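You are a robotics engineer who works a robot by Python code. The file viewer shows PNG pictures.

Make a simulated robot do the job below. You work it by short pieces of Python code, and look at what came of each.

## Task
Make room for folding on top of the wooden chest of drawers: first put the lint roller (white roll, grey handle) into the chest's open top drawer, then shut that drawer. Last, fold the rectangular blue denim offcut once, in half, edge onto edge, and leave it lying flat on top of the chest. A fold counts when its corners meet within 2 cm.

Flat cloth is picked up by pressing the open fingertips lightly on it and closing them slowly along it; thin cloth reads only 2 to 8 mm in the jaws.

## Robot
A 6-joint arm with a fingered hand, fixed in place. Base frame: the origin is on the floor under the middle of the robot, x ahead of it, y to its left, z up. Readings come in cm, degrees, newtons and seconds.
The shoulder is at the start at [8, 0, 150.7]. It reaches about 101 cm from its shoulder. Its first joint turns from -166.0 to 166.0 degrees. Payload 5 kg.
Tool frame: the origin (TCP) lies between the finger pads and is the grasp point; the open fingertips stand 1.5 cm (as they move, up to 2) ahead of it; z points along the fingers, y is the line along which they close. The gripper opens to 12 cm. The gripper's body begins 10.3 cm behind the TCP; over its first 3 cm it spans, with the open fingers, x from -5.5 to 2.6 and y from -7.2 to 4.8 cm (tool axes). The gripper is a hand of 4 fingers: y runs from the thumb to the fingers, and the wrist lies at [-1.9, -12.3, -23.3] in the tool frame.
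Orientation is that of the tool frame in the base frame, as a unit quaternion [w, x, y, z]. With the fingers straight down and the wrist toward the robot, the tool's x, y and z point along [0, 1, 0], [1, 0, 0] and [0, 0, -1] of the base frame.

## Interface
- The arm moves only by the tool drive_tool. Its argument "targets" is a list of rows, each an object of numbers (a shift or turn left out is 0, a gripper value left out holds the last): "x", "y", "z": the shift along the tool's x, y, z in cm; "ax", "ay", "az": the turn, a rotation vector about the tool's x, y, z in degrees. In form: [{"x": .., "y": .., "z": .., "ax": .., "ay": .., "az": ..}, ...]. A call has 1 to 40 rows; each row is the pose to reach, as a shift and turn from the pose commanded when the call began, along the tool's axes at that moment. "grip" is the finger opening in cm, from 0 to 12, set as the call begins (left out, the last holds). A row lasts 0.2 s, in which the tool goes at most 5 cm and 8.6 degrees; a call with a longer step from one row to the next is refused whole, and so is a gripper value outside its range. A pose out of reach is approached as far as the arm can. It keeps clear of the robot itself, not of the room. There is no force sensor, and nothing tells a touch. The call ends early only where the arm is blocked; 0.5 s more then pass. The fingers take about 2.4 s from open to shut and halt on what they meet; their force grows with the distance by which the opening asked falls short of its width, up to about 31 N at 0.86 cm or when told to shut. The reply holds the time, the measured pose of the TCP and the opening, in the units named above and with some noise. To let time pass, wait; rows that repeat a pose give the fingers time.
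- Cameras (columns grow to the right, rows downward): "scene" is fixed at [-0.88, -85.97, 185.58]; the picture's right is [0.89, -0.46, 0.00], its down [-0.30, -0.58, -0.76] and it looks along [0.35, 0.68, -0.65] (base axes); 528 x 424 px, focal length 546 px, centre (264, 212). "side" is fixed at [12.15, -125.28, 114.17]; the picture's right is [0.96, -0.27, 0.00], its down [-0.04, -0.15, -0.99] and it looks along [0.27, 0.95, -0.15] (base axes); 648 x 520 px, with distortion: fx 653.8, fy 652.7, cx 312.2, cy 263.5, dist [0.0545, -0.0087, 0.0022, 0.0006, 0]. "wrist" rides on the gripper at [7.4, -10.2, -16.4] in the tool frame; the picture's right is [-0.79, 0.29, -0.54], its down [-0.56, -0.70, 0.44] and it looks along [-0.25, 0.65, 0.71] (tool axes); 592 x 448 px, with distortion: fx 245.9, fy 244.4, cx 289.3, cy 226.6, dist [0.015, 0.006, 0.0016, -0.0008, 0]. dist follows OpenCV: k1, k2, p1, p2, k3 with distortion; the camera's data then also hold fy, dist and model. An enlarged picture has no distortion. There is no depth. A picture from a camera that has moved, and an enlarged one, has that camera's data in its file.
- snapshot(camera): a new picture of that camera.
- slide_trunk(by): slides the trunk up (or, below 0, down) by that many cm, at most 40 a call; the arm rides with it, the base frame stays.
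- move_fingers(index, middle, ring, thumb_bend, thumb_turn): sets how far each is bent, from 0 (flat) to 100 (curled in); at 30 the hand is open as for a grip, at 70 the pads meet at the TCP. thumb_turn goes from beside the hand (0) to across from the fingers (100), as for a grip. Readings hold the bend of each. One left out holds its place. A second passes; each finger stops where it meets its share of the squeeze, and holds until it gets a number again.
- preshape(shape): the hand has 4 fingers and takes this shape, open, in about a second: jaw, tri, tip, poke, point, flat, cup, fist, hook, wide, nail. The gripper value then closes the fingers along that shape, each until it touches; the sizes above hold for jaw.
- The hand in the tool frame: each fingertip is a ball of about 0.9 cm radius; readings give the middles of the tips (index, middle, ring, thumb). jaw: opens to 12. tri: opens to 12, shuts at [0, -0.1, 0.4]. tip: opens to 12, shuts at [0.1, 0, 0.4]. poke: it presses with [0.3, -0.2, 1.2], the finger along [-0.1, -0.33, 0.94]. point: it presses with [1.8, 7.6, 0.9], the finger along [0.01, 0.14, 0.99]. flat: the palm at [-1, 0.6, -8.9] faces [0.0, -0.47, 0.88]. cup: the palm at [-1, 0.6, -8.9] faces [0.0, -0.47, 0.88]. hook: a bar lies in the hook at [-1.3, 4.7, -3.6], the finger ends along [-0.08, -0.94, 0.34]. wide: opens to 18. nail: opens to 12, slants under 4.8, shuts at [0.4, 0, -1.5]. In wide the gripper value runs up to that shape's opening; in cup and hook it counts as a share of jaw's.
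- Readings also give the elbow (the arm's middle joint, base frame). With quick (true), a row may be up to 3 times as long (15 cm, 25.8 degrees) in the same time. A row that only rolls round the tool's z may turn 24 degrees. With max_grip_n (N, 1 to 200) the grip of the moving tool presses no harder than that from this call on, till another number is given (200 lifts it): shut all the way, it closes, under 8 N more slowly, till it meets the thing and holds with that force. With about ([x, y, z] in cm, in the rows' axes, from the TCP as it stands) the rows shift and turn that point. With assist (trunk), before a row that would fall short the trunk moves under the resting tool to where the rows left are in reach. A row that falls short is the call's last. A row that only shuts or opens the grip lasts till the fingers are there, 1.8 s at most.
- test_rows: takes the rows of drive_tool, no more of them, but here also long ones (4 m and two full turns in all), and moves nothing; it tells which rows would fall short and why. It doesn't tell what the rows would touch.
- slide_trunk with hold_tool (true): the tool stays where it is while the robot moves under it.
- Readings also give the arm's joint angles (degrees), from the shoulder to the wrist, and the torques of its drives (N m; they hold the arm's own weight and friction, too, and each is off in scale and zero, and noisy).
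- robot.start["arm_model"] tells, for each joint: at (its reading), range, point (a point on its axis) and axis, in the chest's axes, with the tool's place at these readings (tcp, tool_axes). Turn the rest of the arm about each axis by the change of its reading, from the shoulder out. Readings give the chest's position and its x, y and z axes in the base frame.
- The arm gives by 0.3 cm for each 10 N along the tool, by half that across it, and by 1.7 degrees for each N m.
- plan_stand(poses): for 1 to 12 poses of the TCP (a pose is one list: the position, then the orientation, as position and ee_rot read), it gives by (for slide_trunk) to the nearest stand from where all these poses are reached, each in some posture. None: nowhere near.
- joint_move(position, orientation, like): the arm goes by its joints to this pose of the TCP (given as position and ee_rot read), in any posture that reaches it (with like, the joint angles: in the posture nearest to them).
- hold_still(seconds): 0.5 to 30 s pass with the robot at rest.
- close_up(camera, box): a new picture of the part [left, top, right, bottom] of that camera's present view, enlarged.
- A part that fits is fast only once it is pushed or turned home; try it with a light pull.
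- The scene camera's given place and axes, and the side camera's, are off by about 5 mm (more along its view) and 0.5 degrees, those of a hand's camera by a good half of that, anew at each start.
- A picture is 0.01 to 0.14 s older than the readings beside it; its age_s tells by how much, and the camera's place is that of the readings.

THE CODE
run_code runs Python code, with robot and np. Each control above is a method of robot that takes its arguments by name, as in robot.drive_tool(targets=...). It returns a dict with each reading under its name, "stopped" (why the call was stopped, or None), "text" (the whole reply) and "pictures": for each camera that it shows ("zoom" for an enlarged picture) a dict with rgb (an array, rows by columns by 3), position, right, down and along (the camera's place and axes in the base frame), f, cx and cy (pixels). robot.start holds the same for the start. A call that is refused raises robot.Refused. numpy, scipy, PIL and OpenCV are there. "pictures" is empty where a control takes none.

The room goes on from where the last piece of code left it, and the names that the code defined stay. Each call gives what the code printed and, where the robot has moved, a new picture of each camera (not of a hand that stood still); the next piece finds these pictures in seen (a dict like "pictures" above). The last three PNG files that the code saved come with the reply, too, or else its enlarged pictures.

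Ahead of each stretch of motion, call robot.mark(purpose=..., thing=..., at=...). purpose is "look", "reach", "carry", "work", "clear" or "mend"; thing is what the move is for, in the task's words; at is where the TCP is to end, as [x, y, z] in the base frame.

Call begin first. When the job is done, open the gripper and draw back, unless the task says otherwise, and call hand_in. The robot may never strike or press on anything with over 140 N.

Request:
begin()

```text
The code runs in /workdir/runs/start0.
clock: 0.0
position: [23.49, 36.8, 103.46]
ee_rot: [0.0, 0.707, 0.707, -0.001]
width: 11.95
shape: jaw
bend: [30.0, 30.0, 30.0, 30.0, 97.0]
fingertips: [[0.8, 6.82, 0.38], [-1.43, 6.87, 0.46], [-3.52, 6.88, 0.0], [0.03, -6.86, 0.19]]
joint angles: [-84.6, 1.8, 0.0, 123.8, -41.3, -114.8, 63.1]
joint torques: [0.3, 10.07, 0.54, 9.3, -1.05, 0.92, 0.2]
elbow: [8.7, 5.16, 110.22]
trunk travel left (down, up): [-78.7, 5.3]
chest position: [0.11, 0.07, 150.8]
chest axes: [[1.0, -0.0002, 0.0], [0.0002, 1.0, -0.0001], [0.0, 0.0001, 1.0]]
at 0 s; pictures: scene, wrist, side
```

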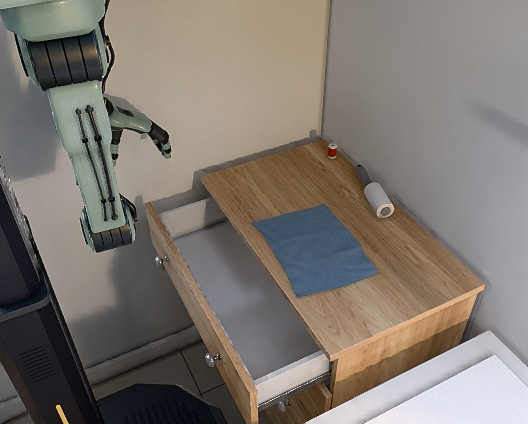

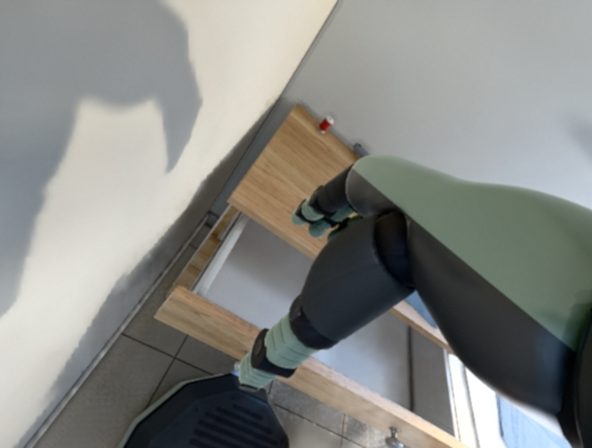

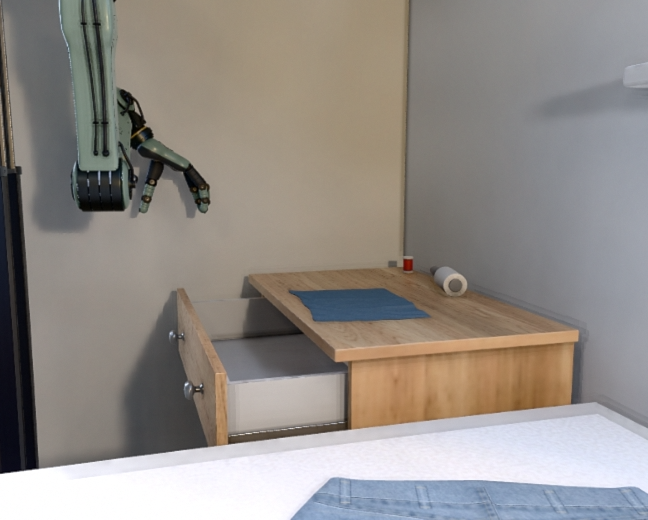

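```python
import numpy as np, cv2
from PIL import Image
print(robot.start.keys())
for k,v in robot.start.items():
    if k not in('pictures','text'): print(k,v)
for k,p in robot.start['pictures'].items():
    print(k,{a:b for a,b in p.items() if a!='rgb'})
def up(cam,box,name):
    r=robot.close_up(camera=cam,box=box)
    p=r['pictures']['zoom']
    Image.fromarray(p['rgb']).save(name+'.png')
    print(name,p['rgb'].shape,{a:b for a,b in p.items() if a!='rgb'})
    return p
z1=up('scene',[310,130,420,230],'z1')
z2=up('scene',[240,190,390,310],'z2')
z3=up('side',[380,240,490,310],'z3')
```

```text
dict_keys(['stopped', 'text', 'clock', 'position', 'ee_rot', 'width', 'shape', 'bend', 'fingertips', 'joint angles', 'joint torques', 'elbow', 'trunk travel left (down, up)', 'chest position', 'chest axes', 'pictures', 'arm_model'])
stopped None
clock 0.0
position [23.49, 36.8, 103.46]
ee_rot [0.0, 0.707, 0.707, -0.001]
width 11.95
shape jaw
bend [30.0, 30.0, 30.0, 30.0, 97.0]
fingertips [[0.8, 6.82, 0.38], [-1.43, 6.87, 0.46], [-3.52, 6.88, 0.0], [0.03, -6.86, 0.19]]
joint angles [-84.6, 1.8, 0.0, 123.8, -41.3, -114.8, 63.1]
joint torques [0.3, 10.07, 0.54, 9.3, -1.05, 0.92, 0.2]
elbow [8.7, 5.16, 110.22]
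trunk travel left (down, up) [-78.7, 5.3]
chest position [0.11, 0.07, 150.8]
chest axes [[1.0, -0.0002, 0.0], [0.0002, 1.0, -0.0001], [0.0, 0.0001, 1.0]]
arm_model {'at': [-84.65, 1.76, 0.0, 123.84, -41.3, -114.79, 63.1], 'range': [[-164.0, 164.0], [-66.0, 124.0], [0.0, 0.0], [2.0, 147.0], [-164.0, 164.0], [-115.0, 115.0], [-172.0, 172.0]], 'point': [[7.99, -0.02, 10.51], [8.0, -0.01, 0.01], [8.03, 0.36, -12.2], [8.47, 5.09, -40.57], [9.51, 16.13, -37.38], [11.26, 34.84, -23.93], [15.48, 34.84, -29.52]], 'axis': [[0.0, 0.0001, -1.0], [0.9956, -0.0933, 0.0], [0.0, 0.0, 0.0], [0.9956, -0.0933, 0.0], [0.0759, 0.8095, 0.5822], [0.7121, -0.4527, 0.5367], [0.6019, 0.0, -0.7986]], 'slides': [False, False, False, False, False, False, False], 'tcp': [23.56, 36.79, -47.22], 'tool_axes': [[0.0003, 1.0, 0.0002], [1.0, -0.0003, 0.0001], [0.0001, 0.0002, -1.0]]}
scene {'position': array([ -0.88, -85.97, 185.58]), 'right': array([ 0.8884, -0.459 ,  0.    ]), 'down': array([-0.2974, -0.5757, -0.7616]), 'along': array([ 0.3496,  0.6767, -0.648 ]), 'f': 545.9, 'cx': 264.0, 'cy': 212.0, 'age_s': 0.045}
wrist {'position': array([ 13.46,  44.26, 119.87]), 'right': array([ 0.2885, -0.7883,  0.5436]), 'down': array([-0.7012, -0.5605, -0.4406]), 'along': array([ 0.652 , -0.254 , -0.7143]), 'f': 245.9, 'cx': 289.3, 'cy': 226.6, 'fy': 244.4, 'dist': array([ 0.015 ,  0.006 ,  0.0016, -0.0008,  0.    ]), 'model': 'radial', 'age_s': 0.045}
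side {'position': array([  12.15, -125.28,  114.17]), 'right': array([ 0.9616, -0.2745,  0.    ]), 'down': array([-0.0418, -0.1465, -0.9883]), 'along': array([ 0.2713,  0.9504, -0.1524]), 'f': 653.8, 'cx': 312.2, 'cy': 263.5, 'fy': 652.7, 'dist': array([ 0.0545, -0.0087,  0.0022,  0.0006,  0.    ]), 'model': 'radial', 'age_s': 0.046}
z1 (424, 528, 3) {'position': array([ -0.88, -85.97, 185.58]), 'right': array([ 0.8884, -0.459 ,  0.    ]), 'down': array([-0.2974, -0.5757, -0.7616]), 'along': array([ 0.3496,  0.6767, -0.648 ]), 'f': 2314.6, 'cx': -164.2, 'cy': 347.7, 'age_s': 0.045}
z2 (424, 528, 3) {'position': array([ -0.88, -85.97, 185.58]), 'right': array([ 0.8884, -0.459 ,  0.    ]), 'down': array([-0.2974, -0.5757, -0.7616]), 'along': array([ 0.3496,  0.6767, -0.648 ]), 'f': 1921.5, 'cx': 84.5, 'cy': 78.2, 'age_s': 0.045}
z3 (520, 648, 3) {'position': array([  12.15, -125.28,  114.17]), 'right': array([ 0.9616, -0.2745,  0.    ]), 'down': array([-0.0418, -0.1465, -0.9883]), 'along': array([ 0.2713,  0.9504, -0.1524]), 'f': 3875.3, 'cx': -401.3, 'cy': 191.8, 'age_s': 0.046}
at 0 s; pictures: z1.png, z2.png, z3.png
```

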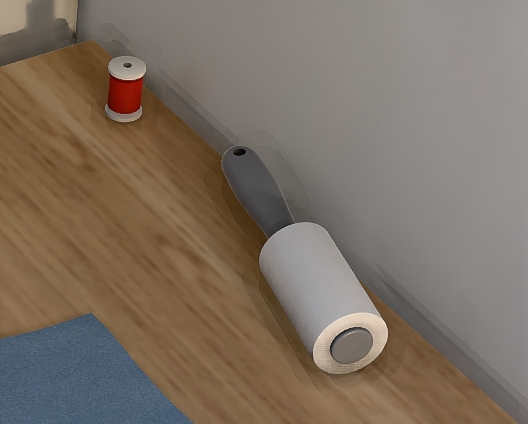

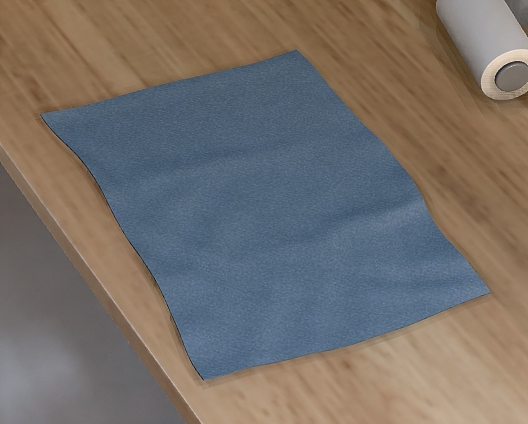

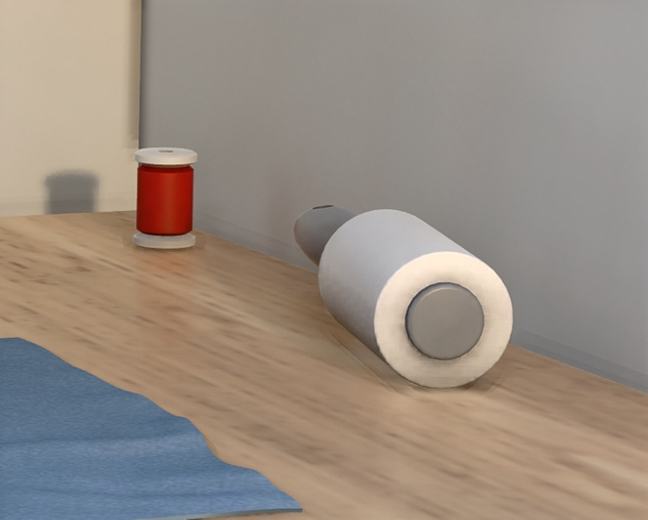

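```python
z4=up('side',[280,265,440,345],'z4')
z5=up('side',[150,260,370,450],'z5')
z6=up('scene',[130,160,350,424],'z6')
```

```text
z4 (520, 648, 3) {'position': array([  12.15, -125.28,  114.17]), 'right': array([ 0.9616, -0.2745,  0.    ]), 'down': array([-0.0418, -0.1465, -0.9883]), 'along': array([ 0.2713,  0.9504, -0.1524]), 'f': 2652.5, 'cx': 130.5, 'cy': 91.6, 'age_s': 0.046}
z5 (520, 648, 3) {'position': array([  12.15, -125.28,  114.17]), 'right': array([ 0.9616, -0.2745,  0.    ]), 'down': array([-0.0418, -0.1465, -0.9883]), 'along': array([ 0.2713,  0.9504, -0.1524]), 'f': 1796.0, 'cx': 466.7, 'cy': 9.7, 'age_s': 0.046}
z6 (424, 528, 3) {'position': array([ -0.88, -85.97, 185.58]), 'right': array([ 0.8884, -0.459 ,  0.    ]), 'down': array([-0.2974, -0.5757, -0.7616]), 'along': array([ 0.3496,  0.6767, -0.648 ]), 'f': 876.7, 'cx': 302.5, 'cy': 83.5, 'age_s': 0.045}
at 0 s; pictures: z4.png, z5.png, z6.png
```

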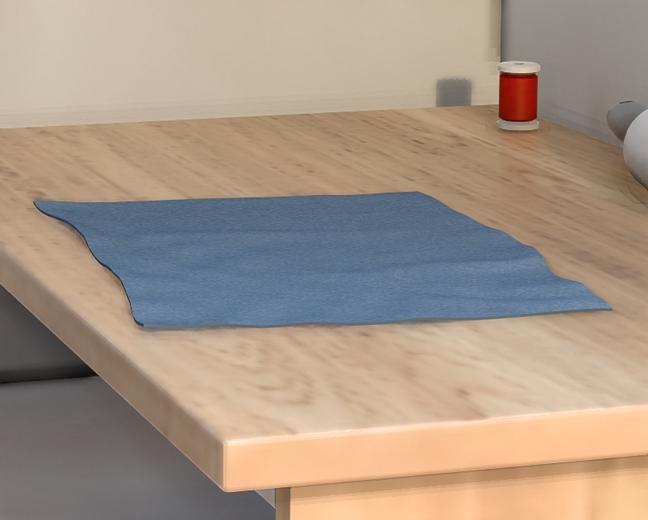

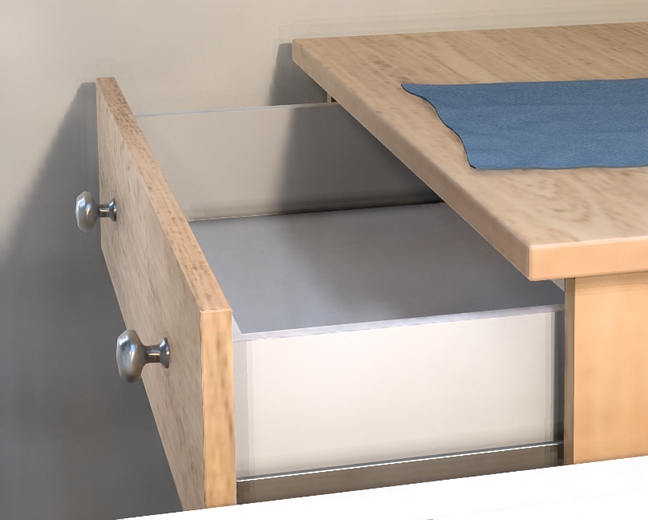

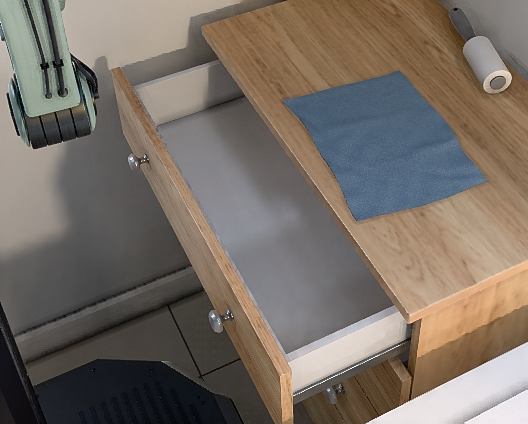

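```python
def ray(p,uv):
    u,v=uv
    fy=p.get('fy',p['f'])
    if 'dist' in p and p.get('dist') is not None:
        K=np.array([[p['f'],0,p['cx']],[0,fy,p['cy']],[0,0,1]])
        xy=cv2.undistortPoints(np.array([[[u,v]]],float),K,np.array(p['dist']))[0,0]
    else: xy=[(u-p['cx'])/p['f'],(v-p['cy'])/fy]
    d=np.array(p['along'])+xy[0]*np.array(p['right'])+xy[1]*np.array(p['down'])
    return np.array(p['position'],float),d/np.linalg.norm(d)
def tri(*obs):
    A=np.zeros((3,3));b=np.zeros(3);rs=[ray(p,uv) for p,uv in obs]
    for o,d in rs:
        M=np.eye(3)-np.outer(d,d);A+=M;b+=M@o
    X=np.linalg.solve(A,b)
    e=[np.linalg.norm(np.cross(X-o,d)) for o,d in rs]
    return X.round(2),np.round(e,2)
def onz(p,uv,z):
    o,d=ray(p,uv);return (o+d*(z-o[2])/d[2]).round(2)
def proj(p,X):
    X=np.atleast_2d(np.array(X,float))-p['position']
    c=np.stack([X@p['right'],X@p['down'],X@p['along']],1)
    K=np.array([[p['f'],0,p['cx']],[0,p.get('fy',p['f']),p['cy']],[0,0,1]])
    d=np.array(p['dist']) if p.get('dist') is not None else np.zeros(5)
    return cv2.projectPoints(c,np.zeros(3),np.zeros(3),K,d)[0][:,0]
S=robot.start['pictures']
print('cloth FL',tri((z2,(41,114)),(z4,(34,202))))
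print('cloth BL',tri((z2,(297,50)),(z4,(418,192))))
print('cloth BR',tri((z2,(490,293)),(z4,(612,309))))
print('cloth FR',tri((z2,(204,379)),(z4,(139,324))))
print('top FR',tri((z6,(410,314)),(z4,(225,441))))
print('top FL',tri((z6,(202,27)),(z5,(293,40))))
print('top BR',tri((S['scene'],(485,285)),(S['side'],(579,330))))
print('spool top',tri((z1,(127,66)),(z3,(166,151))))
print('roll end',tri((z1,(352,345)),(z3,(446,321))))
print('handle hole',tri((z1,(240,152)),(z3,(323,207))))
print('drawer front FL top',tri((z6,(111,69)),(z5,(96,79))),tri((z6,(120,67)),(z5,(114,77))))
print('drawer front FR top',tri((z6,(281,374)),(z5,(201,311))),tri((z6,(291,371)),(z5,(231,308))))
print('knobL',tri((z6,(133,161)),(z5,(85,211))))
print('knobR',tri((z6,(215,321)),(z5,(129,356))))
print('drawer floor L',tri((z6,(245,96)),(z5,(443,202))))
print('drawer side L top',tri((z6,(135,86)),(z5,(135,115))))
```

```text
cloth FL (array([47.42, 16.04, 85.64]), array([0.54, 0.54]))
cloth BL (array([69.53, 13.69, 85.51]), array([0.58, 0.58]))
cloth BR (array([ 67.33, -15.55,  85.49]), array([0.52, 0.52]))
cloth FR (array([ 45.09, -13.38,  85.77]), array([0.6, 0.6]))
top FR (array([ 43.56, -30.44,  85.21]), array([0.53, 0.53]))
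top FL (array([43.25, 42.34, 85.22]), array([0.56, 0.56]))
top BR (array([ 88.  , -30.55,  85.39]), array([0.49, 0.49]))
spool top (array([84.32, 32.92, 89.71]), array([0.58, 0.58]))
roll end (array([81.13,  0.8 , 87.95]), array([0.58, 0.58]))
handle hole (array([86.11, 20.83, 88.95]), array([0.62, 0.62]))
drawer front FL top (array([24.55, 41.4 , 82.57]), array([0.56, 0.56])) (array([26.17, 40.97, 82.76]), array([0.56, 0.56]))
drawer front FR top (array([ 24.8 , -29.15,  82.63]), array([0.52, 0.52])) (array([ 26.29, -29.39,  82.69]), array([0.37, 0.37]))
knobL (array([22.11, 24.95, 74.43]), array([0.55, 0.55]))
knobR (array([ 22.13, -12.34,  74.48]), array([0.43, 0.43]))
drawer floor L (array([53.21, 37.84, 68.83]), array([3.08, 3.08]))
drawer side L top (array([27.72, 38.2 , 79.64]), array([0.55, 0.55]))
at 0 s; pictures: none, as the robot has not moved
```

```python
from scipy.spatial.transform import Rotation as Rot
def q2R(q): return Rot.from_quat([q[1],q[2],q[3],q[0]]).as_matrix()
def R2q(R):
    q=Rot.from_matrix(R).as_quat();return [float(q[3]),float(q[0]),float(q[1]),float(q[2])]
def tips(r): return np.array(r['position'])+np.array(r['fingertips'])@q2R(r['ee_rot']).T
from PIL import ImageDraw
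def mark_img(p,pts,name,col='red',rad=3,scale=1):
    im=Image.fromarray(p['rgb'])
    if scale!=1: im=im.resize((im.width*scale,im.height*scale),Image.LANCZOS)
    d=ImageDraw.Draw(im)
    for u,v in proj(p,pts)*scale: d.ellipse([u-rad,v-rad,u+rad,v+rad],outline=col)
    im.save(name+'.png')
T=tips(robot.start);print(T)
h1=up('side',[120,150,230,230],'h1');mark_img(h1,T,'h1');print(proj(h1,T))
h2=up('scene',[95,105,185,175],'h2');mark_img(h2,T,'h2');print(proj(h2,T))
h3=up('wrist',[140,80,420,330],'h3')
def onp(p,uv,ax,val):
    o,d=ray(p,uv);return (o+d*(val-o[ax])/d[ax]).round(2)
print('floor',onp(z6,(156,126),1,38.2),onp(z6,(245,96),1,38.2),onp(z5,(190,221),1,38.2),onp(z5,(443,202),1,38.2))
print('wall corner',tri((S['scene'],(322,135)),(S['side'],(405,255))))
for uv in [(330,0),(322,135)]: print(ray(S['scene'],uv))
for uv in [(410,0),(405,255)]: print(ray(S['side'],uv))
```

```text
[[ 30.3094549   37.5994549  103.06922284]
 [ 30.35934392  35.36934392 102.99230644]
 [ 30.36999664  33.27999664 103.45524753]
 [ 16.62973809  36.82973809 103.27966091]]
h1 (520, 648, 3) {'position': array([  12.15, -125.28,  114.17]), 'right': array([ 0.9616, -0.2745,  0.    ]), 'down': array([-0.0418, -0.1465, -0.9883]), 'along': array([ 0.2713,  0.9504, -0.1524]), 'f': 3875.3, 'cx': 1134.5, 'cy': 695.6, 'age_s': 0.046}
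[[480.33153473 367.89473584]
 [487.78956703 373.3321546 ]
 [493.73051258 365.38207478]
 [142.0847136  370.31924911]]
h2 (424, 528, 3) {'position': array([ -0.88, -85.97, 185.58]), 'right': array([ 0.8884, -0.459 ,  0.    ]), 'down': array([-0.2974, -0.5757, -0.7616]), 'along': array([ 0.3496,  0.6767, -0.648 ]), 'f': 3202.5, 'cx': 991.5, 'cy': 634.4, 'age_s': 0.045}
[[363.73262199 254.08955771]
 [380.89383985 279.36004676]
 [395.09814292 293.89800935]
 [ 74.68738541 337.3299719 ]]
h3 (450, 592, 3) {'position': array([ 13.46,  44.26, 119.87]), 'right': array([ 0.2885, -0.7883,  0.5436]), 'down': array([-0.7012, -0.5605, -0.4406]), 'along': array([ 0.652 , -0.254 , -0.7143]), 'f': 442.0, 'cx': 312.0, 'cy': 264.2, 'age_s': 0.045}
floor [31.08 38.2  68.35] [50.15 38.2  68.47] [31.97 38.2  69.14] [56.43 38.2  69.18]
wall corner (array([86.36, 41.11, 88.72]), array([0.14, 0.14]))
(array([ -0.88, -85.97, 185.58]), array([ 0.5303052 ,  0.78251139, -0.3262703 ]))
(array([ -0.88, -85.97, 185.58]), array([ 0.4785231 ,  0.69831527, -0.53232642]))
(array([  12.15, -125.28,  114.17]), array([0.39598044, 0.89047864, 0.22415905]))
(array([  12.15, -125.28,  114.17]), array([ 0.40406613,  0.90424454, -0.13810281]))
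at 0 s; pictures: h1.png, h2.png, h3.png
```

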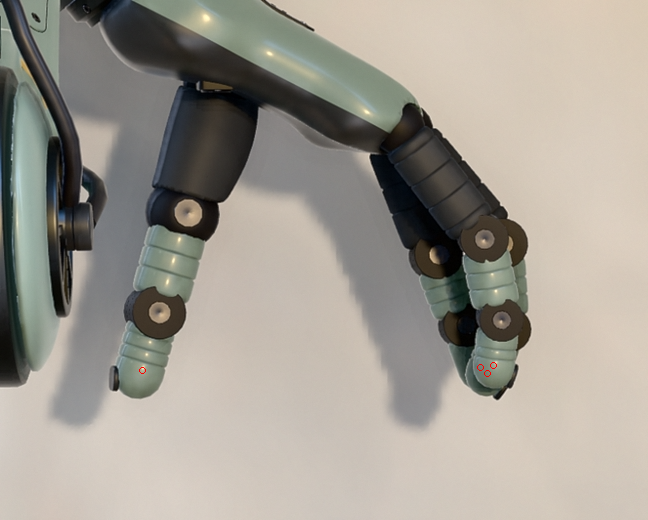

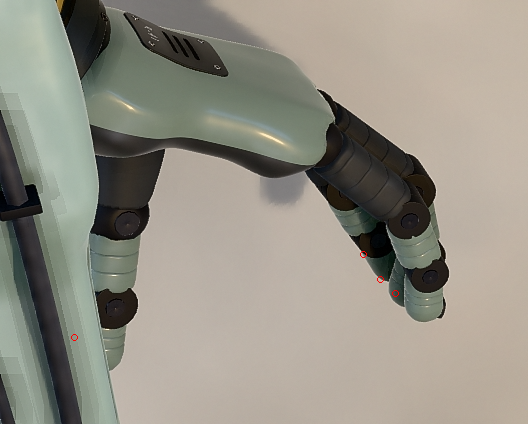

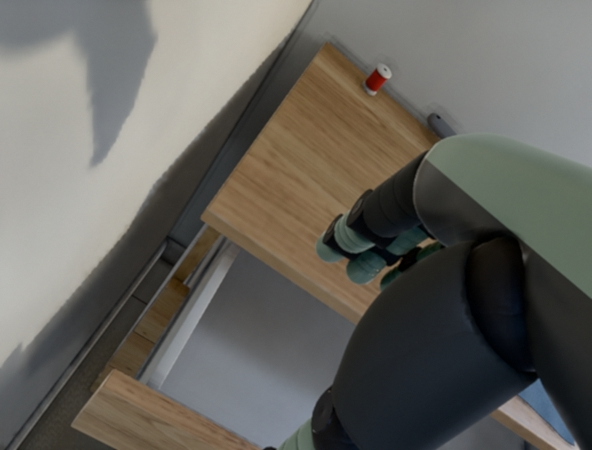

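```python
from scipy.optimize import least_squares
CAM={'scene':np.zeros(6),'side':np.zeros(6),'wrist':np.zeros(6)}
def camname(p):
    pos=np.array(p['position'])
    if np.linalg.norm(pos-S['scene']['position'])<0.1: return 'scene'
    if np.linalg.norm(pos-S['side']['position'])<0.1: return 'side'
    return 'wrist'
def cor(p,C=None):
    C=C or CAM
    c=C[camname(p)]
    A=np.stack([p['right'],p['down'],p['along']],1)
    B=A@Rot.from_rotvec(np.radians(c[:3])).as_matrix()
    q=dict(p);q['position']=np.array(p['position'])+A@c[3:];q['right'],q['down'],q['along']=B.T
    return q
PTS={
'cFL':[(z2,(41,114)),(z4,(34,202))],
'cBL':[(z2,(297,50)),(z4,(418,192))],
'cBR':[(z2,(490,293)),(z4,(612,309))],
'cFR':[(z2,(204,379)),(z4,(139,324))],
'tFR':[(z6,(410,314)),(z4,(225,441))],
'tFL':[(z6,(202,27)),(z5,(293,40)),(h3,(201,217))],
'tBL':[(z1,(93,40)),(h3,(327,41))],
'tBR':[(S['scene'],(485,285)),(S['side'],(579,330))],
'spool':[(z1,(127,65)),(z3,(166,151)),(h3,(384,70))],
'rend':[(z1,(352,345)),(z3,(446,321))],
'hole':[(z1,(240,152)),(z3,(323,207)),(h3,(437,117))],
'dFL':[(z6,(111,69)),(z5,(96,79)),(h3,(71,425))],
'dFL2':[(z6,(120,67)),(z5,(114,77))],
'dFR':[(z6,(281,374)),(z5,(201,311))],
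'kL':[(z6,(133,161)),(z5,(85,211))],
'kR':[(z6,(215,321)),(z5,(129,356))],
}
PTS['dFL']=PTS['dFL'][:2]
KNOWN=[(h1,(141,375),T[3]),(h1,(493,367),T[2]),(h2,(424,303),T[2]),(h2,(102,350),T[3])]
def bundle():
    names=list(PTS)
    X0=np.concatenate([tri(*PTS[n])[0] for n in names])
    def res(x):
        C={'scene':x[:6],'side':x[6:12],'wrist':x[12:18]};r=[]
        r+=list(x[:6]/[.4,.4,.4,.4,.4,.8])+list(x[6:12]/[.4,.4,.4,.4,.4,.8])+list(x[12:18]/[.3,.3,.3,.25,.25,.4])
        for i,n in enumerate(names):
            X=x[18+3*i:21+3*i]
            for p,uv in PTS[n]:
                s=max(1.5,p['f']*0.0007) if camname(p)!='wrist' else max(2,p['f']*0.004)
                r+=list((proj(cor(p,C),X)[0]-uv)/s)
        for p,uv,X in KNOWN:
            s=max(1.5,p['f']*0.0008)
            r+=list((proj(cor(p,C),X)[0]-uv)/s)
        zs=[x[18+3*names.index(n)+2] for n in('tFR','tFL','tBL','tBR')]
        r+=list((np.array(zs)-np.mean(zs))/0.08)
        return np.array(r)
    o=least_squares(res,np.concatenate([np.zeros(18),X0]),loss='soft_l1')
    x=o.x
    CAM.update({'scene':x[:6],'side':x[6:12],'wrist':x[12:18]})
    print('cost',o.cost,{k:v.round(2) for k,v in CAM.items()})
    P={n:x[18+3*i:21+3*i] for i,n in enumerate(names)}
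    for n in P: print(n,P[n].round(2))
    return P
P=bundle()
print('floor',onp(cor(z6),(156,126),1,39),onp(cor(z6),(245,96),1,39),onp(cor(z5),(190,221),1,39),onp(cor(z5),(443,202),1,39))
# wall corner: vertical planes
def plane2(p,uvs):
    out=[]
    for uv in uvs:
        o,d=ray(cor(p),uv);out.append((o[:2],d[:2]/np.linalg.norm(d[:2])))
    return out
L=plane2(S['scene'],[(330,0)])+plane2(S['side'],[(410,0)])+plane2(h3,[(312,0)])
print(L)
A=np.zeros((2,2));b=np.zeros(2)
for o,d in L:
    M=np.eye(2)-np.outer(d,d);A+=M;b+=M@o
print('wall corner',np.linalg.solve(A,b))
w1=up('scene',[440,250,528,350],'w1');w2=up('side',[540,300,648,420],'w2');w3=up('wrist',[230,0,400,150],'w3')
```

```text
cost 6.679237506502875 {'scene': array([ 0.09, -0.42,  0.25, -0.21, -0.07, -0.  ]), 'side': array([ 0.01, -0.04,  0.16,  0.09, -0.  ,  0.09]), 'wrist': array([-0.03, -0.06,  0.01,  0.09, -0.16,  0.39])}
cFL [47.23 17.56 85.26]
cBL [69.49 15.15 85.04]
cBR [ 67.26 -14.45  85.03]
cFR [ 44.87 -12.2   85.37]
tFR [ 43.34 -29.44  84.81]
tFL [42.95 44.4  84.79]
tBL [87.99 44.52 84.82]
tBR [ 88.08 -29.57  84.81]
spool [84.48 34.68 89.25]
rend [81.15  2.06 87.47]
hole [86.23 22.36 88.46]
dFL [24.12 43.37 82.23]
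dFL2 [25.75 42.93 82.42]
dFR [ 24.42 -28.07  82.25]
kL [21.64 26.75 74.  ]
kR [ 21.76 -11.04  74.05]
floor [29.8  39.   68.88] [48.84 39.   68.93] [32.   39.   69.05] [56.56 39.   69.03]
[(array([ -1.04772564, -85.83155735]), array([0.55630556, 0.83097781])), (array([  12.26335668, -125.22069421]), array([0.40669532, 0.91356385])), (array([13.85432053, 44.18246308]), array([0.99712756, 0.07574059]))]
wall corner [90.10046297 50.00777431]
w1 (424, 528, 3) {'position': array([ -0.88, -85.97, 185.58]), 'right': array([ 0.8884, -0.459 ,  0.    ]), 'down': array([-0.2974, -0.5757, -0.7616]), 'along': array([ 0.3496,  0.6767, -0.648 ]), 'f': 2314.6, 'cx': -591.4, 'cy': -161.1, 'age_s': 0.045}
w2 (520, 648, 3) {'position': array([  12.15, -125.28,  114.17]), 'right': array([ 0.9616, -0.2745,  0.    ]), 'down': array([-0.0418, -0.1465, -0.9883]), 'along': array([ 0.2713,  0.9504, -0.1524]), 'f': 2851.1, 'cx': -810.1, 'cy': -155.7, 'age_s': 0.046}
w3 (450, 592, 3) {'position': array([ 13.46,  44.26, 119.87]), 'right': array([ 0.2885, -0.7883,  0.5436]), 'down': array([-0.7012, -0.5605, -0.4406]), 'along': array([ 0.652 , -0.254 , -0.7143]), 'f': 747.1, 'cx': 218.0, 'cy': 684.2, 'age_s': 0.045}
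at 0 s; pictures: w1.png, w2.png, w3.png
```

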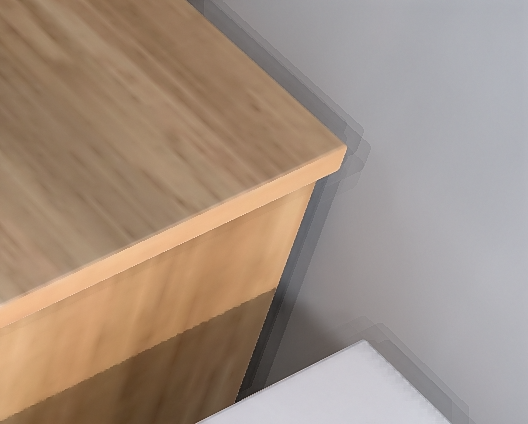

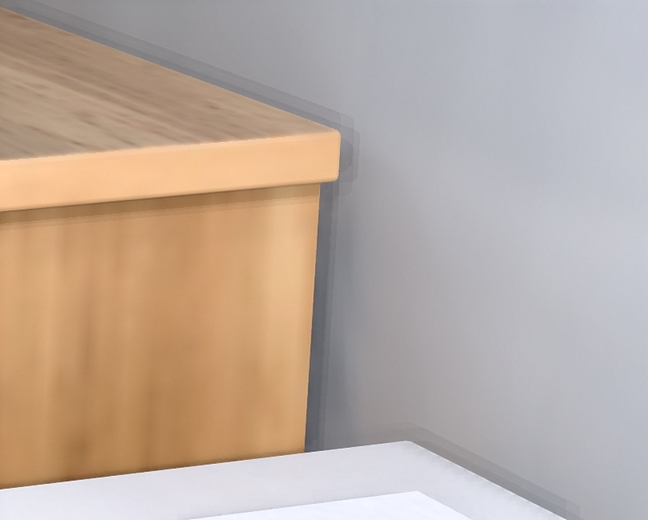

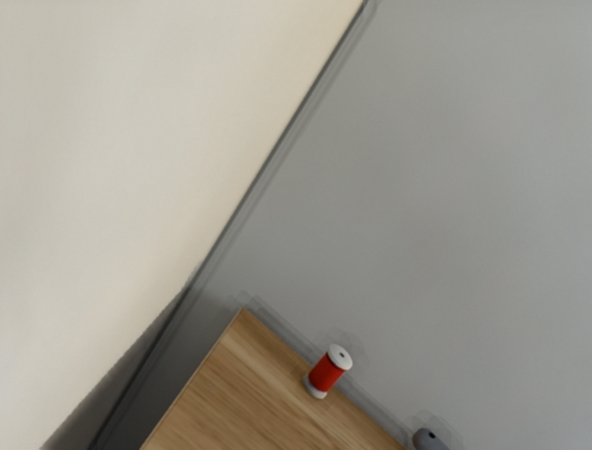

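```python
ZT=84.8
ax_=P['hole']-P['rend'];ax_[2]=0;ax_/=np.linalg.norm(ax_)
print('axis',ax_,np.degrees(np.arctan2(ax_[0],ax_[1])))
def ring(c,a,r,n=24):
    u=np.cross(a,[0,0,1]);u/=np.linalg.norm(u);w=np.cross(u,a)
    t=np.linspace(0,2*np.pi,n,endpoint=False)
    return c+r*(np.outer(np.cos(t),u)+np.outer(np.sin(t),w))
pts=np.vstack([ring(P['rend']+0.3*ax_,ax_,2.65),ring(P['rend']+10.3*ax_,ax_,2.65)])
mark_img(cor(z1),pts,'o1',rad=1);mark_img(cor(z3),pts,'o2',rad=1)
AM=robot.start['arm_model']
CH=np.array(robot.start['chest position'])
def fk(q,ch=None):
    ch=CH if ch is None else ch
    R=np.eye(3);t=np.zeros(3);pts=[]
    for i in range(7):
        p=np.array(AM['point'][i]);a=np.array(AM['axis'][i])
        pts.append(R@p+t+ch)
        if np.linalg.norm(a)<.5: continue
        Ri=Rot.from_rotvec(a/np.linalg.norm(a)*np.radians(q[i]-AM['at'][i])).as_matrix()
        t=R@(p-Ri@p)+t;R=R@Ri
    return R@np.array(AM['tcp'])+t+ch,R@np.array(AM['tool_axes']).T,np.array(pts)
IDX=[0,1,3,4,5,6]
def ik(p,R,q0,ch=None):
    def f(x):
        q=np.zeros(7);q[IDX]=x;pp,RR,_=fk(q,ch)
        return np.r_[pp-p,30*Rot.from_matrix(RR@R.T).as_rotvec()]
    rg=np.array(AM['range'])[IDX]
    o=least_squares(f,np.clip(np.array(q0)[IDX],rg[:,0]+.01,rg[:,1]-.01),bounds=(rg[:,0],rg[:,1]))
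    q=np.zeros(7);q[IDX]=o.x;return q,np.linalg.norm(o.fun)
R0=np.array([[0,1,0],[1,0,0],[0,0,-1.]])
def ori(yaw=0,tilt=0,roll=0):
    # yaw about base z; tilt>0: fingers point toward tool +y (wrist sinks)
    return Rot.from_euler('z',yaw,degrees=True).as_matrix()@R0@Rot.from_euler('x',-tilt,degrees=True).as_matrix()@Rot.from_euler('y',roll,degrees=True).as_matrix()
print(ori(0,10)[:,2])
q=robot.start['joint angles']
for nm,p,R in [('mid',[50,22,103],ori(-7,5)),('pre',[80,9,98],ori(-14,10)),('grasp',[82.7,8.4,87.7],ori(-14,10)),('over',[35,8,95],ori(0,0)),('in',[35,8,71.7],ori(0,0)),('push0',[14,15,78],ori(0,0)),('push0b',[15,15,78],ori(-20,0)),('push1',[37,12,78],ori(0,30)),('pinch',[58,14,86],ori(-95,0)),('lay',[56,-11,87],ori(-95,-30))]:
    q,e=ik(np.array(p,float),R,q);print(nm,q.round(0),round(e,2),'elbow',fk(q)[2][3].round(0),'wrist',fk(q)[2][5].round(0))
print('col',onp(cor(S['side']),(22,170),1,-5),onp(cor(S['side']),(37,465),1,-5),onp(cor(S['side']),(15,160),1,5))
print('carcass',tri((cor(z6),(414,326)),(cor(z5),(566,281))),onp(cor(z5),(566,281),1,-28.3),onp(cor(z5),(574,281),1,-28.3))
l1=up('scene',[250,345,350,424],'l1')
```

```text
axis [0.24265478 0.9701127  0.        ] 14.043281013627329
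[ 0.17364818  0.         -0.98480775]
mid [-38.   1.   0. 122. -28. -90.  37.] 0.0 elbow [ 11.   3. 110.] wrist [ 36.  22. 125.]
pre [-11.  28.   0.  72. -22. -58.  30.] 0.0 elbow [ 30.   4. 117.] wrist [ 64.  11. 119.]
grasp [-10.  36.   0.  40. -31. -36.  43.] 0.0 elbow [ 35.   5. 120.] wrist [ 67.  10. 109.]
over [-22. -32.   0. 135. -14. -69.  23.] 0.0 elbow [ -9.  -7. 114.] wrist [ 23.   6. 118.]
in [-22. -25.   0.  91. -24. -34.  39.] 0.0 elbow [ -5.  -5. 112.] wrist [23.  6. 95.]
push0 [-116.  -31.    0.  106.  -33.  -93.  120.] 0.0 elbow [ 16. -16. 114.] wrist [  2.  13. 101.]
push0b [-107.  -26.    0.  103.  -29. -100.  128.] 0.0 elbow [ 12. -14. 112.] wrist [  3.  17. 101.]
push1 [-57. -27.   0.  86. -84. -51. 112.] 0.0 elbow [ -0. -13. 113.] wrist [15. 10. 92.]
pinch [ -28.   27.    0.   57.  -31. -105.  121.] 0.0 elbow [ 28.  11. 116.] wrist [ 57.  26. 109.]
lay [ 15.  13.   0.  85.  -7. -97.  80.] 0.0 elbow [ 21.  -3. 112.] wrist [ 54. -12. 113.]
col [ -3.78  -5.   113.03] [-4.46 -5.   61.  ] [ -6.14   5.   114.71]
carcass (array([ 44.53, -30.15,  82.62]), array([0.73, 0.73])) [ 45.91 -28.3   82.16] [ 46.41 -28.3   82.11]
l1 (424, 528, 3) {'position': array([ -0.88, -85.97, 185.58]), 'right': array([ 0.8884, -0.459 ,  0.    ]), 'down': array([-0.2974, -0.5757, -0.7616]), 'along': array([ 0.3496,  0.6767, -0.648 ]), 'f': 2882.3, 'cx': 73.9, 'cy': -695.4, 'age_s': 0.045}
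at 0 s; pictures: o1.png, o2.png, l1.png
```

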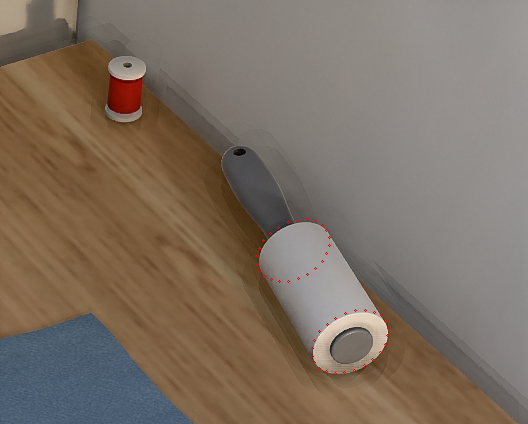

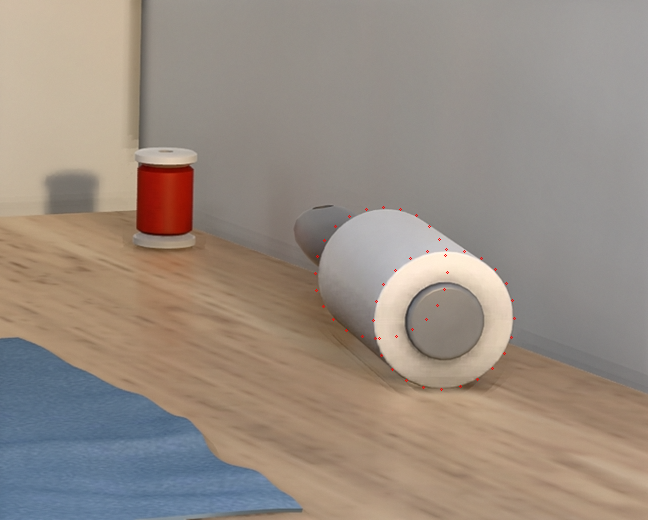

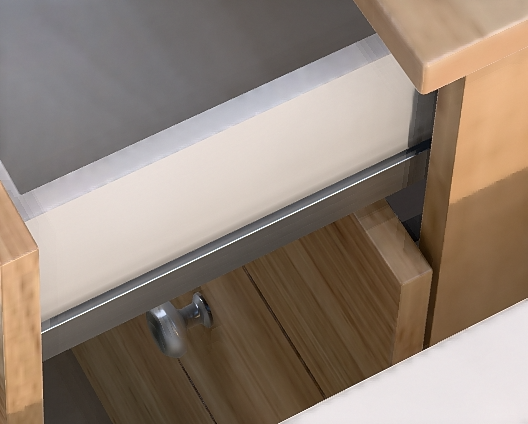

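```python
print('lower drawer',onp(cor(l1),(402,283),1,-28.07),onp(cor(l1),(431,268),1,-28.07),'carcass',onp(cor(l1),(437,91),1,-27),onp(cor(l1),(465,77),1,-28.3))
print('upper drawer',onp(cor(l1),(2,263),1,-28.07),onp(cor(l1),(38,248),1,-28.07))
CMD=[np.array([23.53,36.8,103.5]),R0.copy()]
def rows_of(poses,base=None):
    p0,Rb=base or CMD
    out=[]
    for p,R in poses:
        d=Rb.T@(np.array(p,float)-p0);a=Rot.from_matrix(Rb.T@R).as_rotvec(degrees=True)
        out.append(dict(x=float(d[0]),y=float(d[1]),z=float(d[2]),ax=float(a[0]),ay=float(a[1]),az=float(a[2])))
    return out
def test(way):
    r=robot.test_rows(targets=rows_of([(w[:3],ori(*w[3:])) for w in way]));print(r['text']);return r
pre=[[50,22,103,-7,5],[80,9,98,-14,10],[82.7,8.4,87.7,-14,10],[78,10,96,-14,10]]
for y in (8,15,21):
    print('---',y);test(pre+[[45,y,96,0,0],[35,y,92,0,0],[35,y,71.7,0,0],[35,y,90,0,0]])
```

```text
lower drawer [ 44.49 -28.07  65.18] [ 46.06 -28.07  65.25] carcass [ 45.98 -27.    77.89] [ 46.35 -28.3   80.34]
upper drawer [ 24.42 -28.07  82.07] [ 26.03 -28.07  81.95]
--- 8
would fall short: row 6, 7, 8 (row 6: the arm would meet the robot's body; short by 10.4 cm and 0.0 degrees; no clear posture reaches the last pose from here; it does with the tool turned by [0.0, 30.0, 0.0] degrees about the base axes; with assist the robot looks for a place from which the rows are in reach)
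fingertips at the last pose, as now bent (base frame): [[41.8, 8.8, 89.6], [41.9, 6.6, 89.5], [41.9, 4.4, 90.0], [28.1, 8.0, 89.8]]
--- 15
would fall short: row 6, 7, 8 (row 6: the arm would meet the robot's body; short by 7.6 cm and 0.0 degrees; no clear posture reaches the last pose from here; it does with the tool turned by [-15.0, 0.0, 0.0] degrees about the base axes; with assist the robot looks for a place from which the rows are in reach)
fingertips at the last pose, as now bent (base frame): [[41.8, 15.8, 89.6], [41.9, 13.6, 89.5], [41.9, 11.4, 90.0], [28.1, 15.0, 89.8]]
--- 21
every row is in reach
fingertips at the last pose, as now bent (base frame): [[41.8, 21.8, 89.6], [41.9, 19.6, 89.5], [41.9, 17.4, 90.0], [28.1, 21.0, 89.8]]
at 0 s; pictures: scene, wrist, side
```

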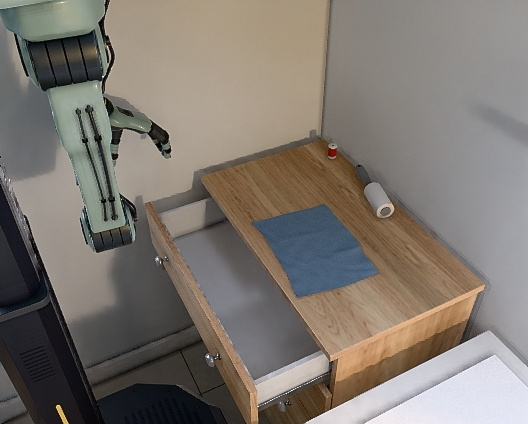

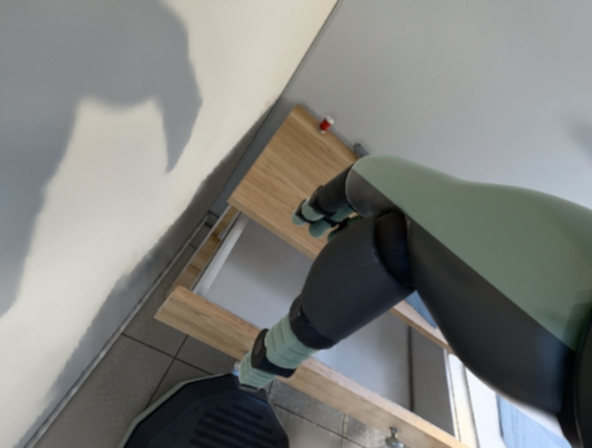

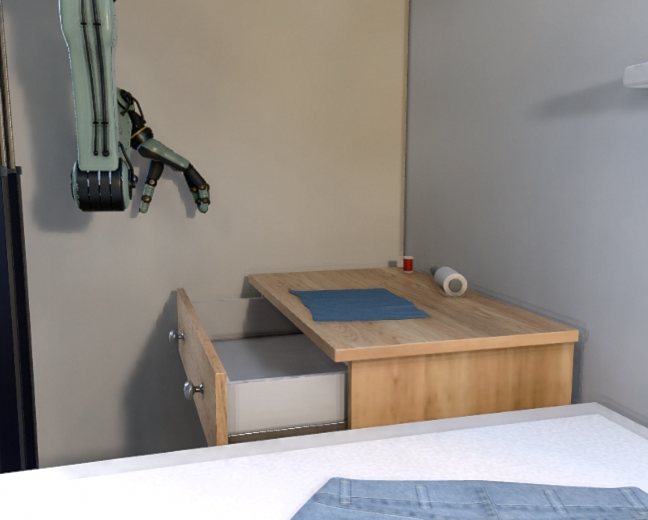

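```python
def qs(way,q=None):
    q=q or robot.start['joint angles']
    for w in way:
        q,e=ik(np.array(w[:3],float),ori(*w[3:]),q);print(w,q.round(0),round(e,2),'elbow',fk(q)[2][3].round(0),'wrist',fk(q)[2][5].round(0))
base=[[50,22,103,-7,5],[45,21,96,0,0],[35,21,92,0,0],[35,21,71.7,0,0],[35,21,88,0,0]]
for yaw,tilt in((0,35),(-15,35),(-30,35),(-20,45)):
    w=[[26,21,89,yaw/2,tilt/2],[19,20,85,yaw,tilt],[19,19,78,yaw,tilt],[30,19,78,yaw,tilt],[43,19,78,yaw,tilt],[38,19,82,yaw,tilt],[38,19,94,-45,15],[57,15,92,-95,0]]
    print('---',yaw,tilt);test(base+w);qs(w)
```

```text
--- 0 35
would fall short: row 8 (row 8: the arm would meet the robot's body; short by 5.1 cm and 0.0 degrees; another posture of the arm reaches the last pose; with assist the robot looks for a place from which the rows are in reach)
fingertips at the last pose, as now bent (base frame): [[57.2, 8.1, 91.6], [55.0, 8.2, 91.5], [52.8, 8.4, 92.0], [57.6, 21.9, 91.8]]
[26, 21, 89, 0.0, 17.5] [-93. -27.   0. 114. -54. -91.  93.] 0.0 elbow [  9. -15. 113.] wrist [  7.  19. 108.]
[19, 20, 85, 0, 35] [-125.  -19.    0.   91.  -60. -115.  120.] 0.06 elbow [ 13.  -8. 111.] wrist [-4. 18. 97.]
[19, 19, 78, 0, 35] [-126.  -14.    0.   74.  -54. -110.  132.] 0.0 elbow [ 12.  -5. 110.] wrist [-4. 17. 90.]
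[30, 19, 78, 0, 35] [-95. -19.   0.  78. -72. -85. 122.] 0.0 elbow [  9. -10. 111.] wrist [ 7. 17. 90.]
[43, 19, 78, 0, 35] [-56. -15.   0.  75. -90. -52. 115.] 0.0 elbow [  4.  -6. 110.] wrist [20. 17. 90.]
[38, 19, 82, 0, 35] [-69. -21.   0.  87. -81. -64. 109.] 0.0 elbow [  4. -10. 111.] wrist [15. 17. 94.]
[38, 19, 94, -45, 15] [ -62.   -5.    0.  108.  -54. -111.   91.] 0.0 elbow [  8.   0. 110.] wrist [ 24.  30. 113.]
[57, 15, 92, -95, 0] [ -30.   26.    0.   70.  -33. -115.  116.] 0.0 elbow [ 26.  10. 116.] wrist [ 56.  27. 115.]
--- -15 35
would fall short: row 7, 8 (row 7: joint 5 at its end (1 is at the shoulder); short by 2.4 cm and 6.0 degrees; another posture of the arm reaches the last pose; with assist the robot looks for a place from which the rows are in reach)
fingertips at the last pose, as now bent (base frame): [[57.2, 8.1, 91.6], [55.0, 8.2, 91.5], [52.8, 8.4, 92.0], [57.6, 21.9, 91.8]]
[26, 21, 89, -7.5, 17.5] [-92. -23.   0. 112. -54. -98.  96.] 0.0 elbow [  9. -12. 112.] wrist [  7.  22. 108.]
[19, 20, 85, -15, 35] [-113.  -13.    0.   87.  -58. -115.  121.] 2.85 elbow [ 10.  -5. 110.] wrist [-2. 24. 97.]
[19, 19, 78, -15, 35] [-118.   -8.    0.   69.  -50. -115.  135.] 0.0 elbow [  9.  -1. 110.] wrist [-4. 23. 90.]
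[30, 19, 78, -15, 35] [-93. -12.   0.  72. -65. -96. 124.] 0.0 elbow [  8.  -4. 110.] wrist [ 7. 23. 90.]
[43, 19, 78, -15, 35] [-63.  -8.   0.  69. -79. -71. 115.] 0.0 elbow [  7.  -2. 110.] wrist [20. 23. 90.]
[38, 19, 82, -15, 35] [-74. -14.   0.  82. -74. -82. 111.] 0.0 elbow [  6.  -6. 110.] wrist [15. 23. 94.]
[38, 19, 94, -45, 15] [ -62.   -5.    0.  108.  -54. -111.   91.] 0.0 elbow [  8.   0. 110.] wrist [ 24.  30. 113.]
[57, 15, 92, -95, 0] [ -30.   26.    0.   70.  -33. -115.  116.] 0.0 elbow [ 26.  10. 116.] wrist [ 56.  27. 115.]
--- -30 35
would fall short: row 7, 8 (row 7: joint 5 at its end (1 is at the shoulder); short by 4.8 cm and 14.0 degrees; another posture of the arm reaches the last pose; with assist the robot looks for a place from which the rows are in reach)
fingertips at the last pose, as now bent (base frame): [[57.2, 8.1, 91.6], [55.0, 8.2, 91.5], [52.8, 8.4, 92.0], [57.6, 21.9, 91.8]]
[26, 21, 89, -15.0, 17.5] [ -92.  -20.    0.  110.  -53. -104.  100.] 0.0 elbow [  8. -10. 111.] wrist [  7.  24. 108.]
[19, 20, 85, -30, 35] [-103.   -8.    0.   81.  -54. -115.  125.] 5.95 elbow [  9.  -2. 110.] wrist [ 2. 28. 96.]
[19, 19, 78, -30, 35] [-108.   -0.    0.   59.  -45. -115.  141.] 1.83 elbow [  7.   3. 110.] wrist [-1. 29. 89.]
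[30, 19, 78, -30, 35] [ -89.   -4.    0.   65.  -59. -104.  128.] 0.0 elbow [  8.   1. 110.] wrist [ 9. 29. 90.]
[43, 19, 78, -30, 35] [-65.   1.   0.  60. -72. -85. 120.] 0.0 elbow [ 10.   4. 110.] wrist [22. 29. 90.]
[38, 19, 82, -30, 35] [-73.  -6.   0.  74. -68. -95. 114.] 0.0 elbow [  8.  -0. 110.] wrist [17. 29. 94.]
[38, 19, 94, -45, 15] [ -62.   -5.    0.  108.  -54. -111.   91.] 0.0 elbow [  8.   0. 110.] wrist [ 24.  30. 113.]
[57, 15, 92, -95, 0] [ -30.   26.    0.   70.  -33. -115.  116.] 0.0 elbow [ 26.  10. 116.] wrist [ 56.  27. 115.]
--- -20 45
would fall short: row 7, 8, 9 (row 7: joint 5 at its end (1 is at the shoulder); short by 4.6 cm and 14.0 degrees; another posture of the arm reaches the last pose; with assist the robot looks for a place from which the rows are in reach)
fingertips at the last pose, as now bent (base frame): [[57.2, 8.1, 91.6], [55.0, 8.2, 91.5], [52.8, 8.4, 92.0], [57.6, 21.9, 91.8]]
[26, 21, 89, -10.0, 22.5] [ -96.  -21.    0.  108.  -58. -102.  101.] 0.0 elbow [  9. -11. 111.] wrist [  6.  23. 106.]
[19, 20, 85, -20, 45] [-109.   -8.    0.   73.  -62. -115.  125.] 5.81 elbow [  9.  -1. 110.] wrist [-1. 26. 92.]
[19, 19, 78, -20, 45] [-116.    5.    0.   42.  -49. -115.  146.] 1.59 elbow [  5.   7. 111.] wrist [-5. 26. 84.]
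[30, 19, 78, -20, 45] [ -95.   -3.    0.   55.  -67. -104.  133.] 0.0 elbow [  8.   2. 110.] wrist [ 6. 26. 86.]
[43, 19, 78, -20, 45] [-68.  -0.   0.  51. -85. -83. 128.] 0.0 elbow [ 10.   4. 110.] wrist [19. 26. 86.]
[38, 19, 82, -20, 45] [-78.  -7.   0.  68. -79. -93. 120.] 0.0 elbow [  8.  -1. 110.] wrist [14. 26. 90.]
[38, 19, 94, -45, 15] [ -62.   -5.    0.  108.  -54. -111.   91.] 0.0 elbow [  8.   0. 110.] wrist [ 24.  30. 113.]
[57, 15, 92, -95, 0] [ -30.   26.    0.   70.  -33. -115.  116.] 0.0 elbow [ 26.  10. 116.] wrist [ 56.  27. 115.]
at 0 s; pictures: scene, wrist, side
```

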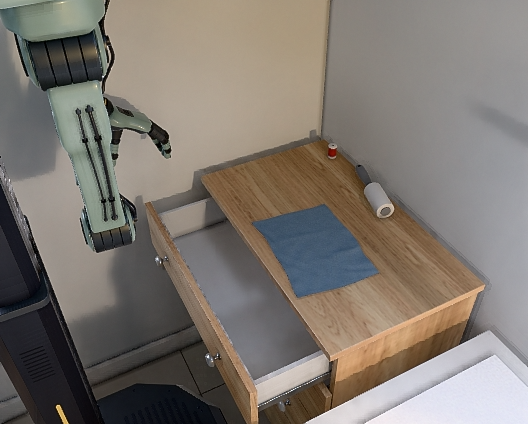

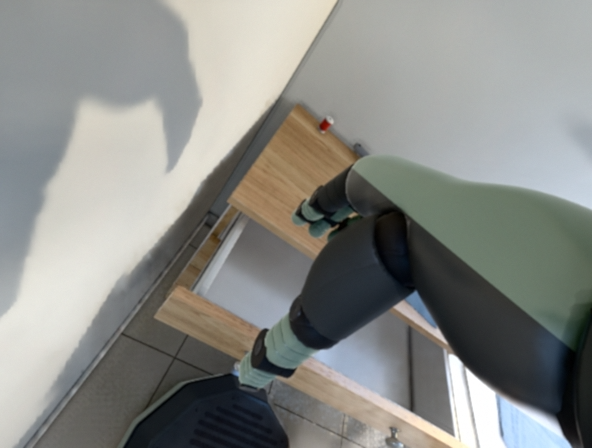

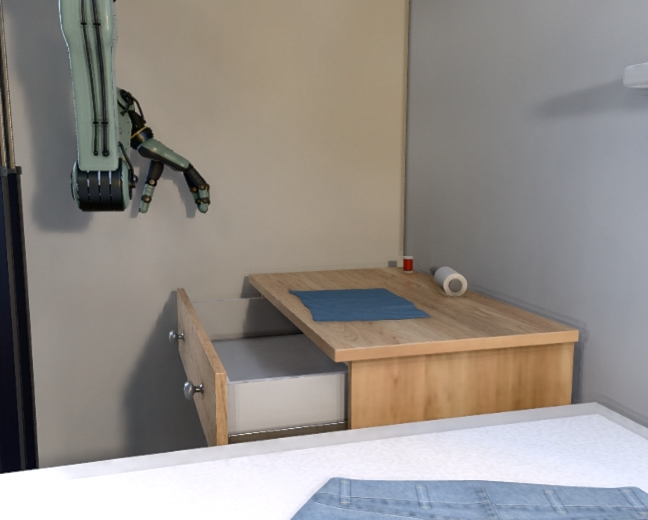

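```python
from scipy.interpolate import PchipInterpolator
CUR=np.array([23.53,36.8,103.5,0,0,0.])
def path(way,v=3.8,w=7.0,ease=3,start=None):
    W=np.array([list(CUR if start is None else start)]+[list(x)+[0]*(6-len(x)) for x in way],float)
    def dist(a,b): return max(np.linalg.norm(a[:3]-b[:3])/v,np.degrees(Rot.from_matrix(ori(*a[3:]).T@ori(*b[3:])).magnitude())/w,1e-4)
    t=np.r_[0,np.cumsum([dist(a,b) for a,b in zip(W[:-1],W[1:])])]
    f=PchipInterpolator(t,W,axis=0);tt=np.linspace(0,t[-1],300);D=f(tt)
    s=np.r_[0,np.cumsum([dist(a,b) for a,b in zip(D[:-1],D[1:])])]
    n=1
    while True:
        k=np.arange(n);sp=np.minimum(1,np.minimum(k+1,n-k)/float(ease))
        if sp.sum()>=s[-1]: break
        n+=1
    u=np.cumsum(sp)/sp.sum()*s[-1]
    return f(np.interp(u,s,tt))
LOG=[]
def show(r):
    for k in('clock','stopped','position','ee_rot','width','bend','fingertips','joint angles','joint torques','chest position'): print(k,r.get(k))
def run(Wp,verbose=True,**kw):
    global CUR
    rows=rows_of([(w[:3],ori(*w[3:])) for w in Wp],(CUR[:3],ori(*CUR[3:])))
    r=robot.drive_tool(targets=rows,**kw);LOG.append(r)
    CUR=np.array(Wp[-1],float)
    if verbose:
        show(r);print('cmd',CUR.round(2),'err',(np.array(r['position'])-CUR[:3]).round(2),Rot.from_matrix(q2R(r['ee_rot'])@ori(*CUR[3:]).T).as_rotvec(degrees=True).round(2))
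    if r['stopped']: print('STOPPED',r['text'])
    return r
def check(Wp):
    if len(Wp)>40: Wp=Wp[np.linspace(0,len(Wp)-1,40).round().astype(int)]
    rows=rows_of([(w[:3],ori(*w[3:])) for w in Wp],(CUR[:3],ori(*CUR[3:])))
    t=robot.test_rows(targets=rows)['text'];print(t.split('\n')[0]);return t.startswith('every row')
G=P['rend']+7.0*ax_;print(G)
Wp=path([[55,22,102,-7,5],[76,11.5,98,-13,10],[81.2,9.25,93.5,-14,10]])
print(len(Wp))
if check(Wp):
    robot.mark(purpose='reach',thing='lint roller',at=[float(G[0]),float(G[1]),87.6])
    r=run(Wp,grip=7.8)
```

```text
[82.84810894  8.8468428  87.47352491]
20
every row is in reach
clock 4.5
stopped None
position [81.2, 9.21, 93.3]
ee_rot [0.069, 0.786, 0.613, 0.052]
width 7.89
bend [44.0, 44.0, 44.0, 44.0, 99.0]
fingertips [[0.77, 4.81, 0.5], [-1.38, 4.9, 0.42], [-3.63, 4.88, 0.05], [0.05, -4.88, 0.35]]
joint angles [-11.2, 30.9, 0.0, 59.6, -24.4, -49.1, 34.3]
joint torques [0.05, 22.92, 0.58, 11.54, -0.64, 1.67, 0.27]
chest position [0.11, 0.07, 150.8]
cmd [ 81.2    9.25  93.5  -14.    10.     0.  ] err [ 0.   -0.04 -0.2 ] [-0.14  0.13 -0.11]
at 4 s; pictures: scene, wrist, side
```

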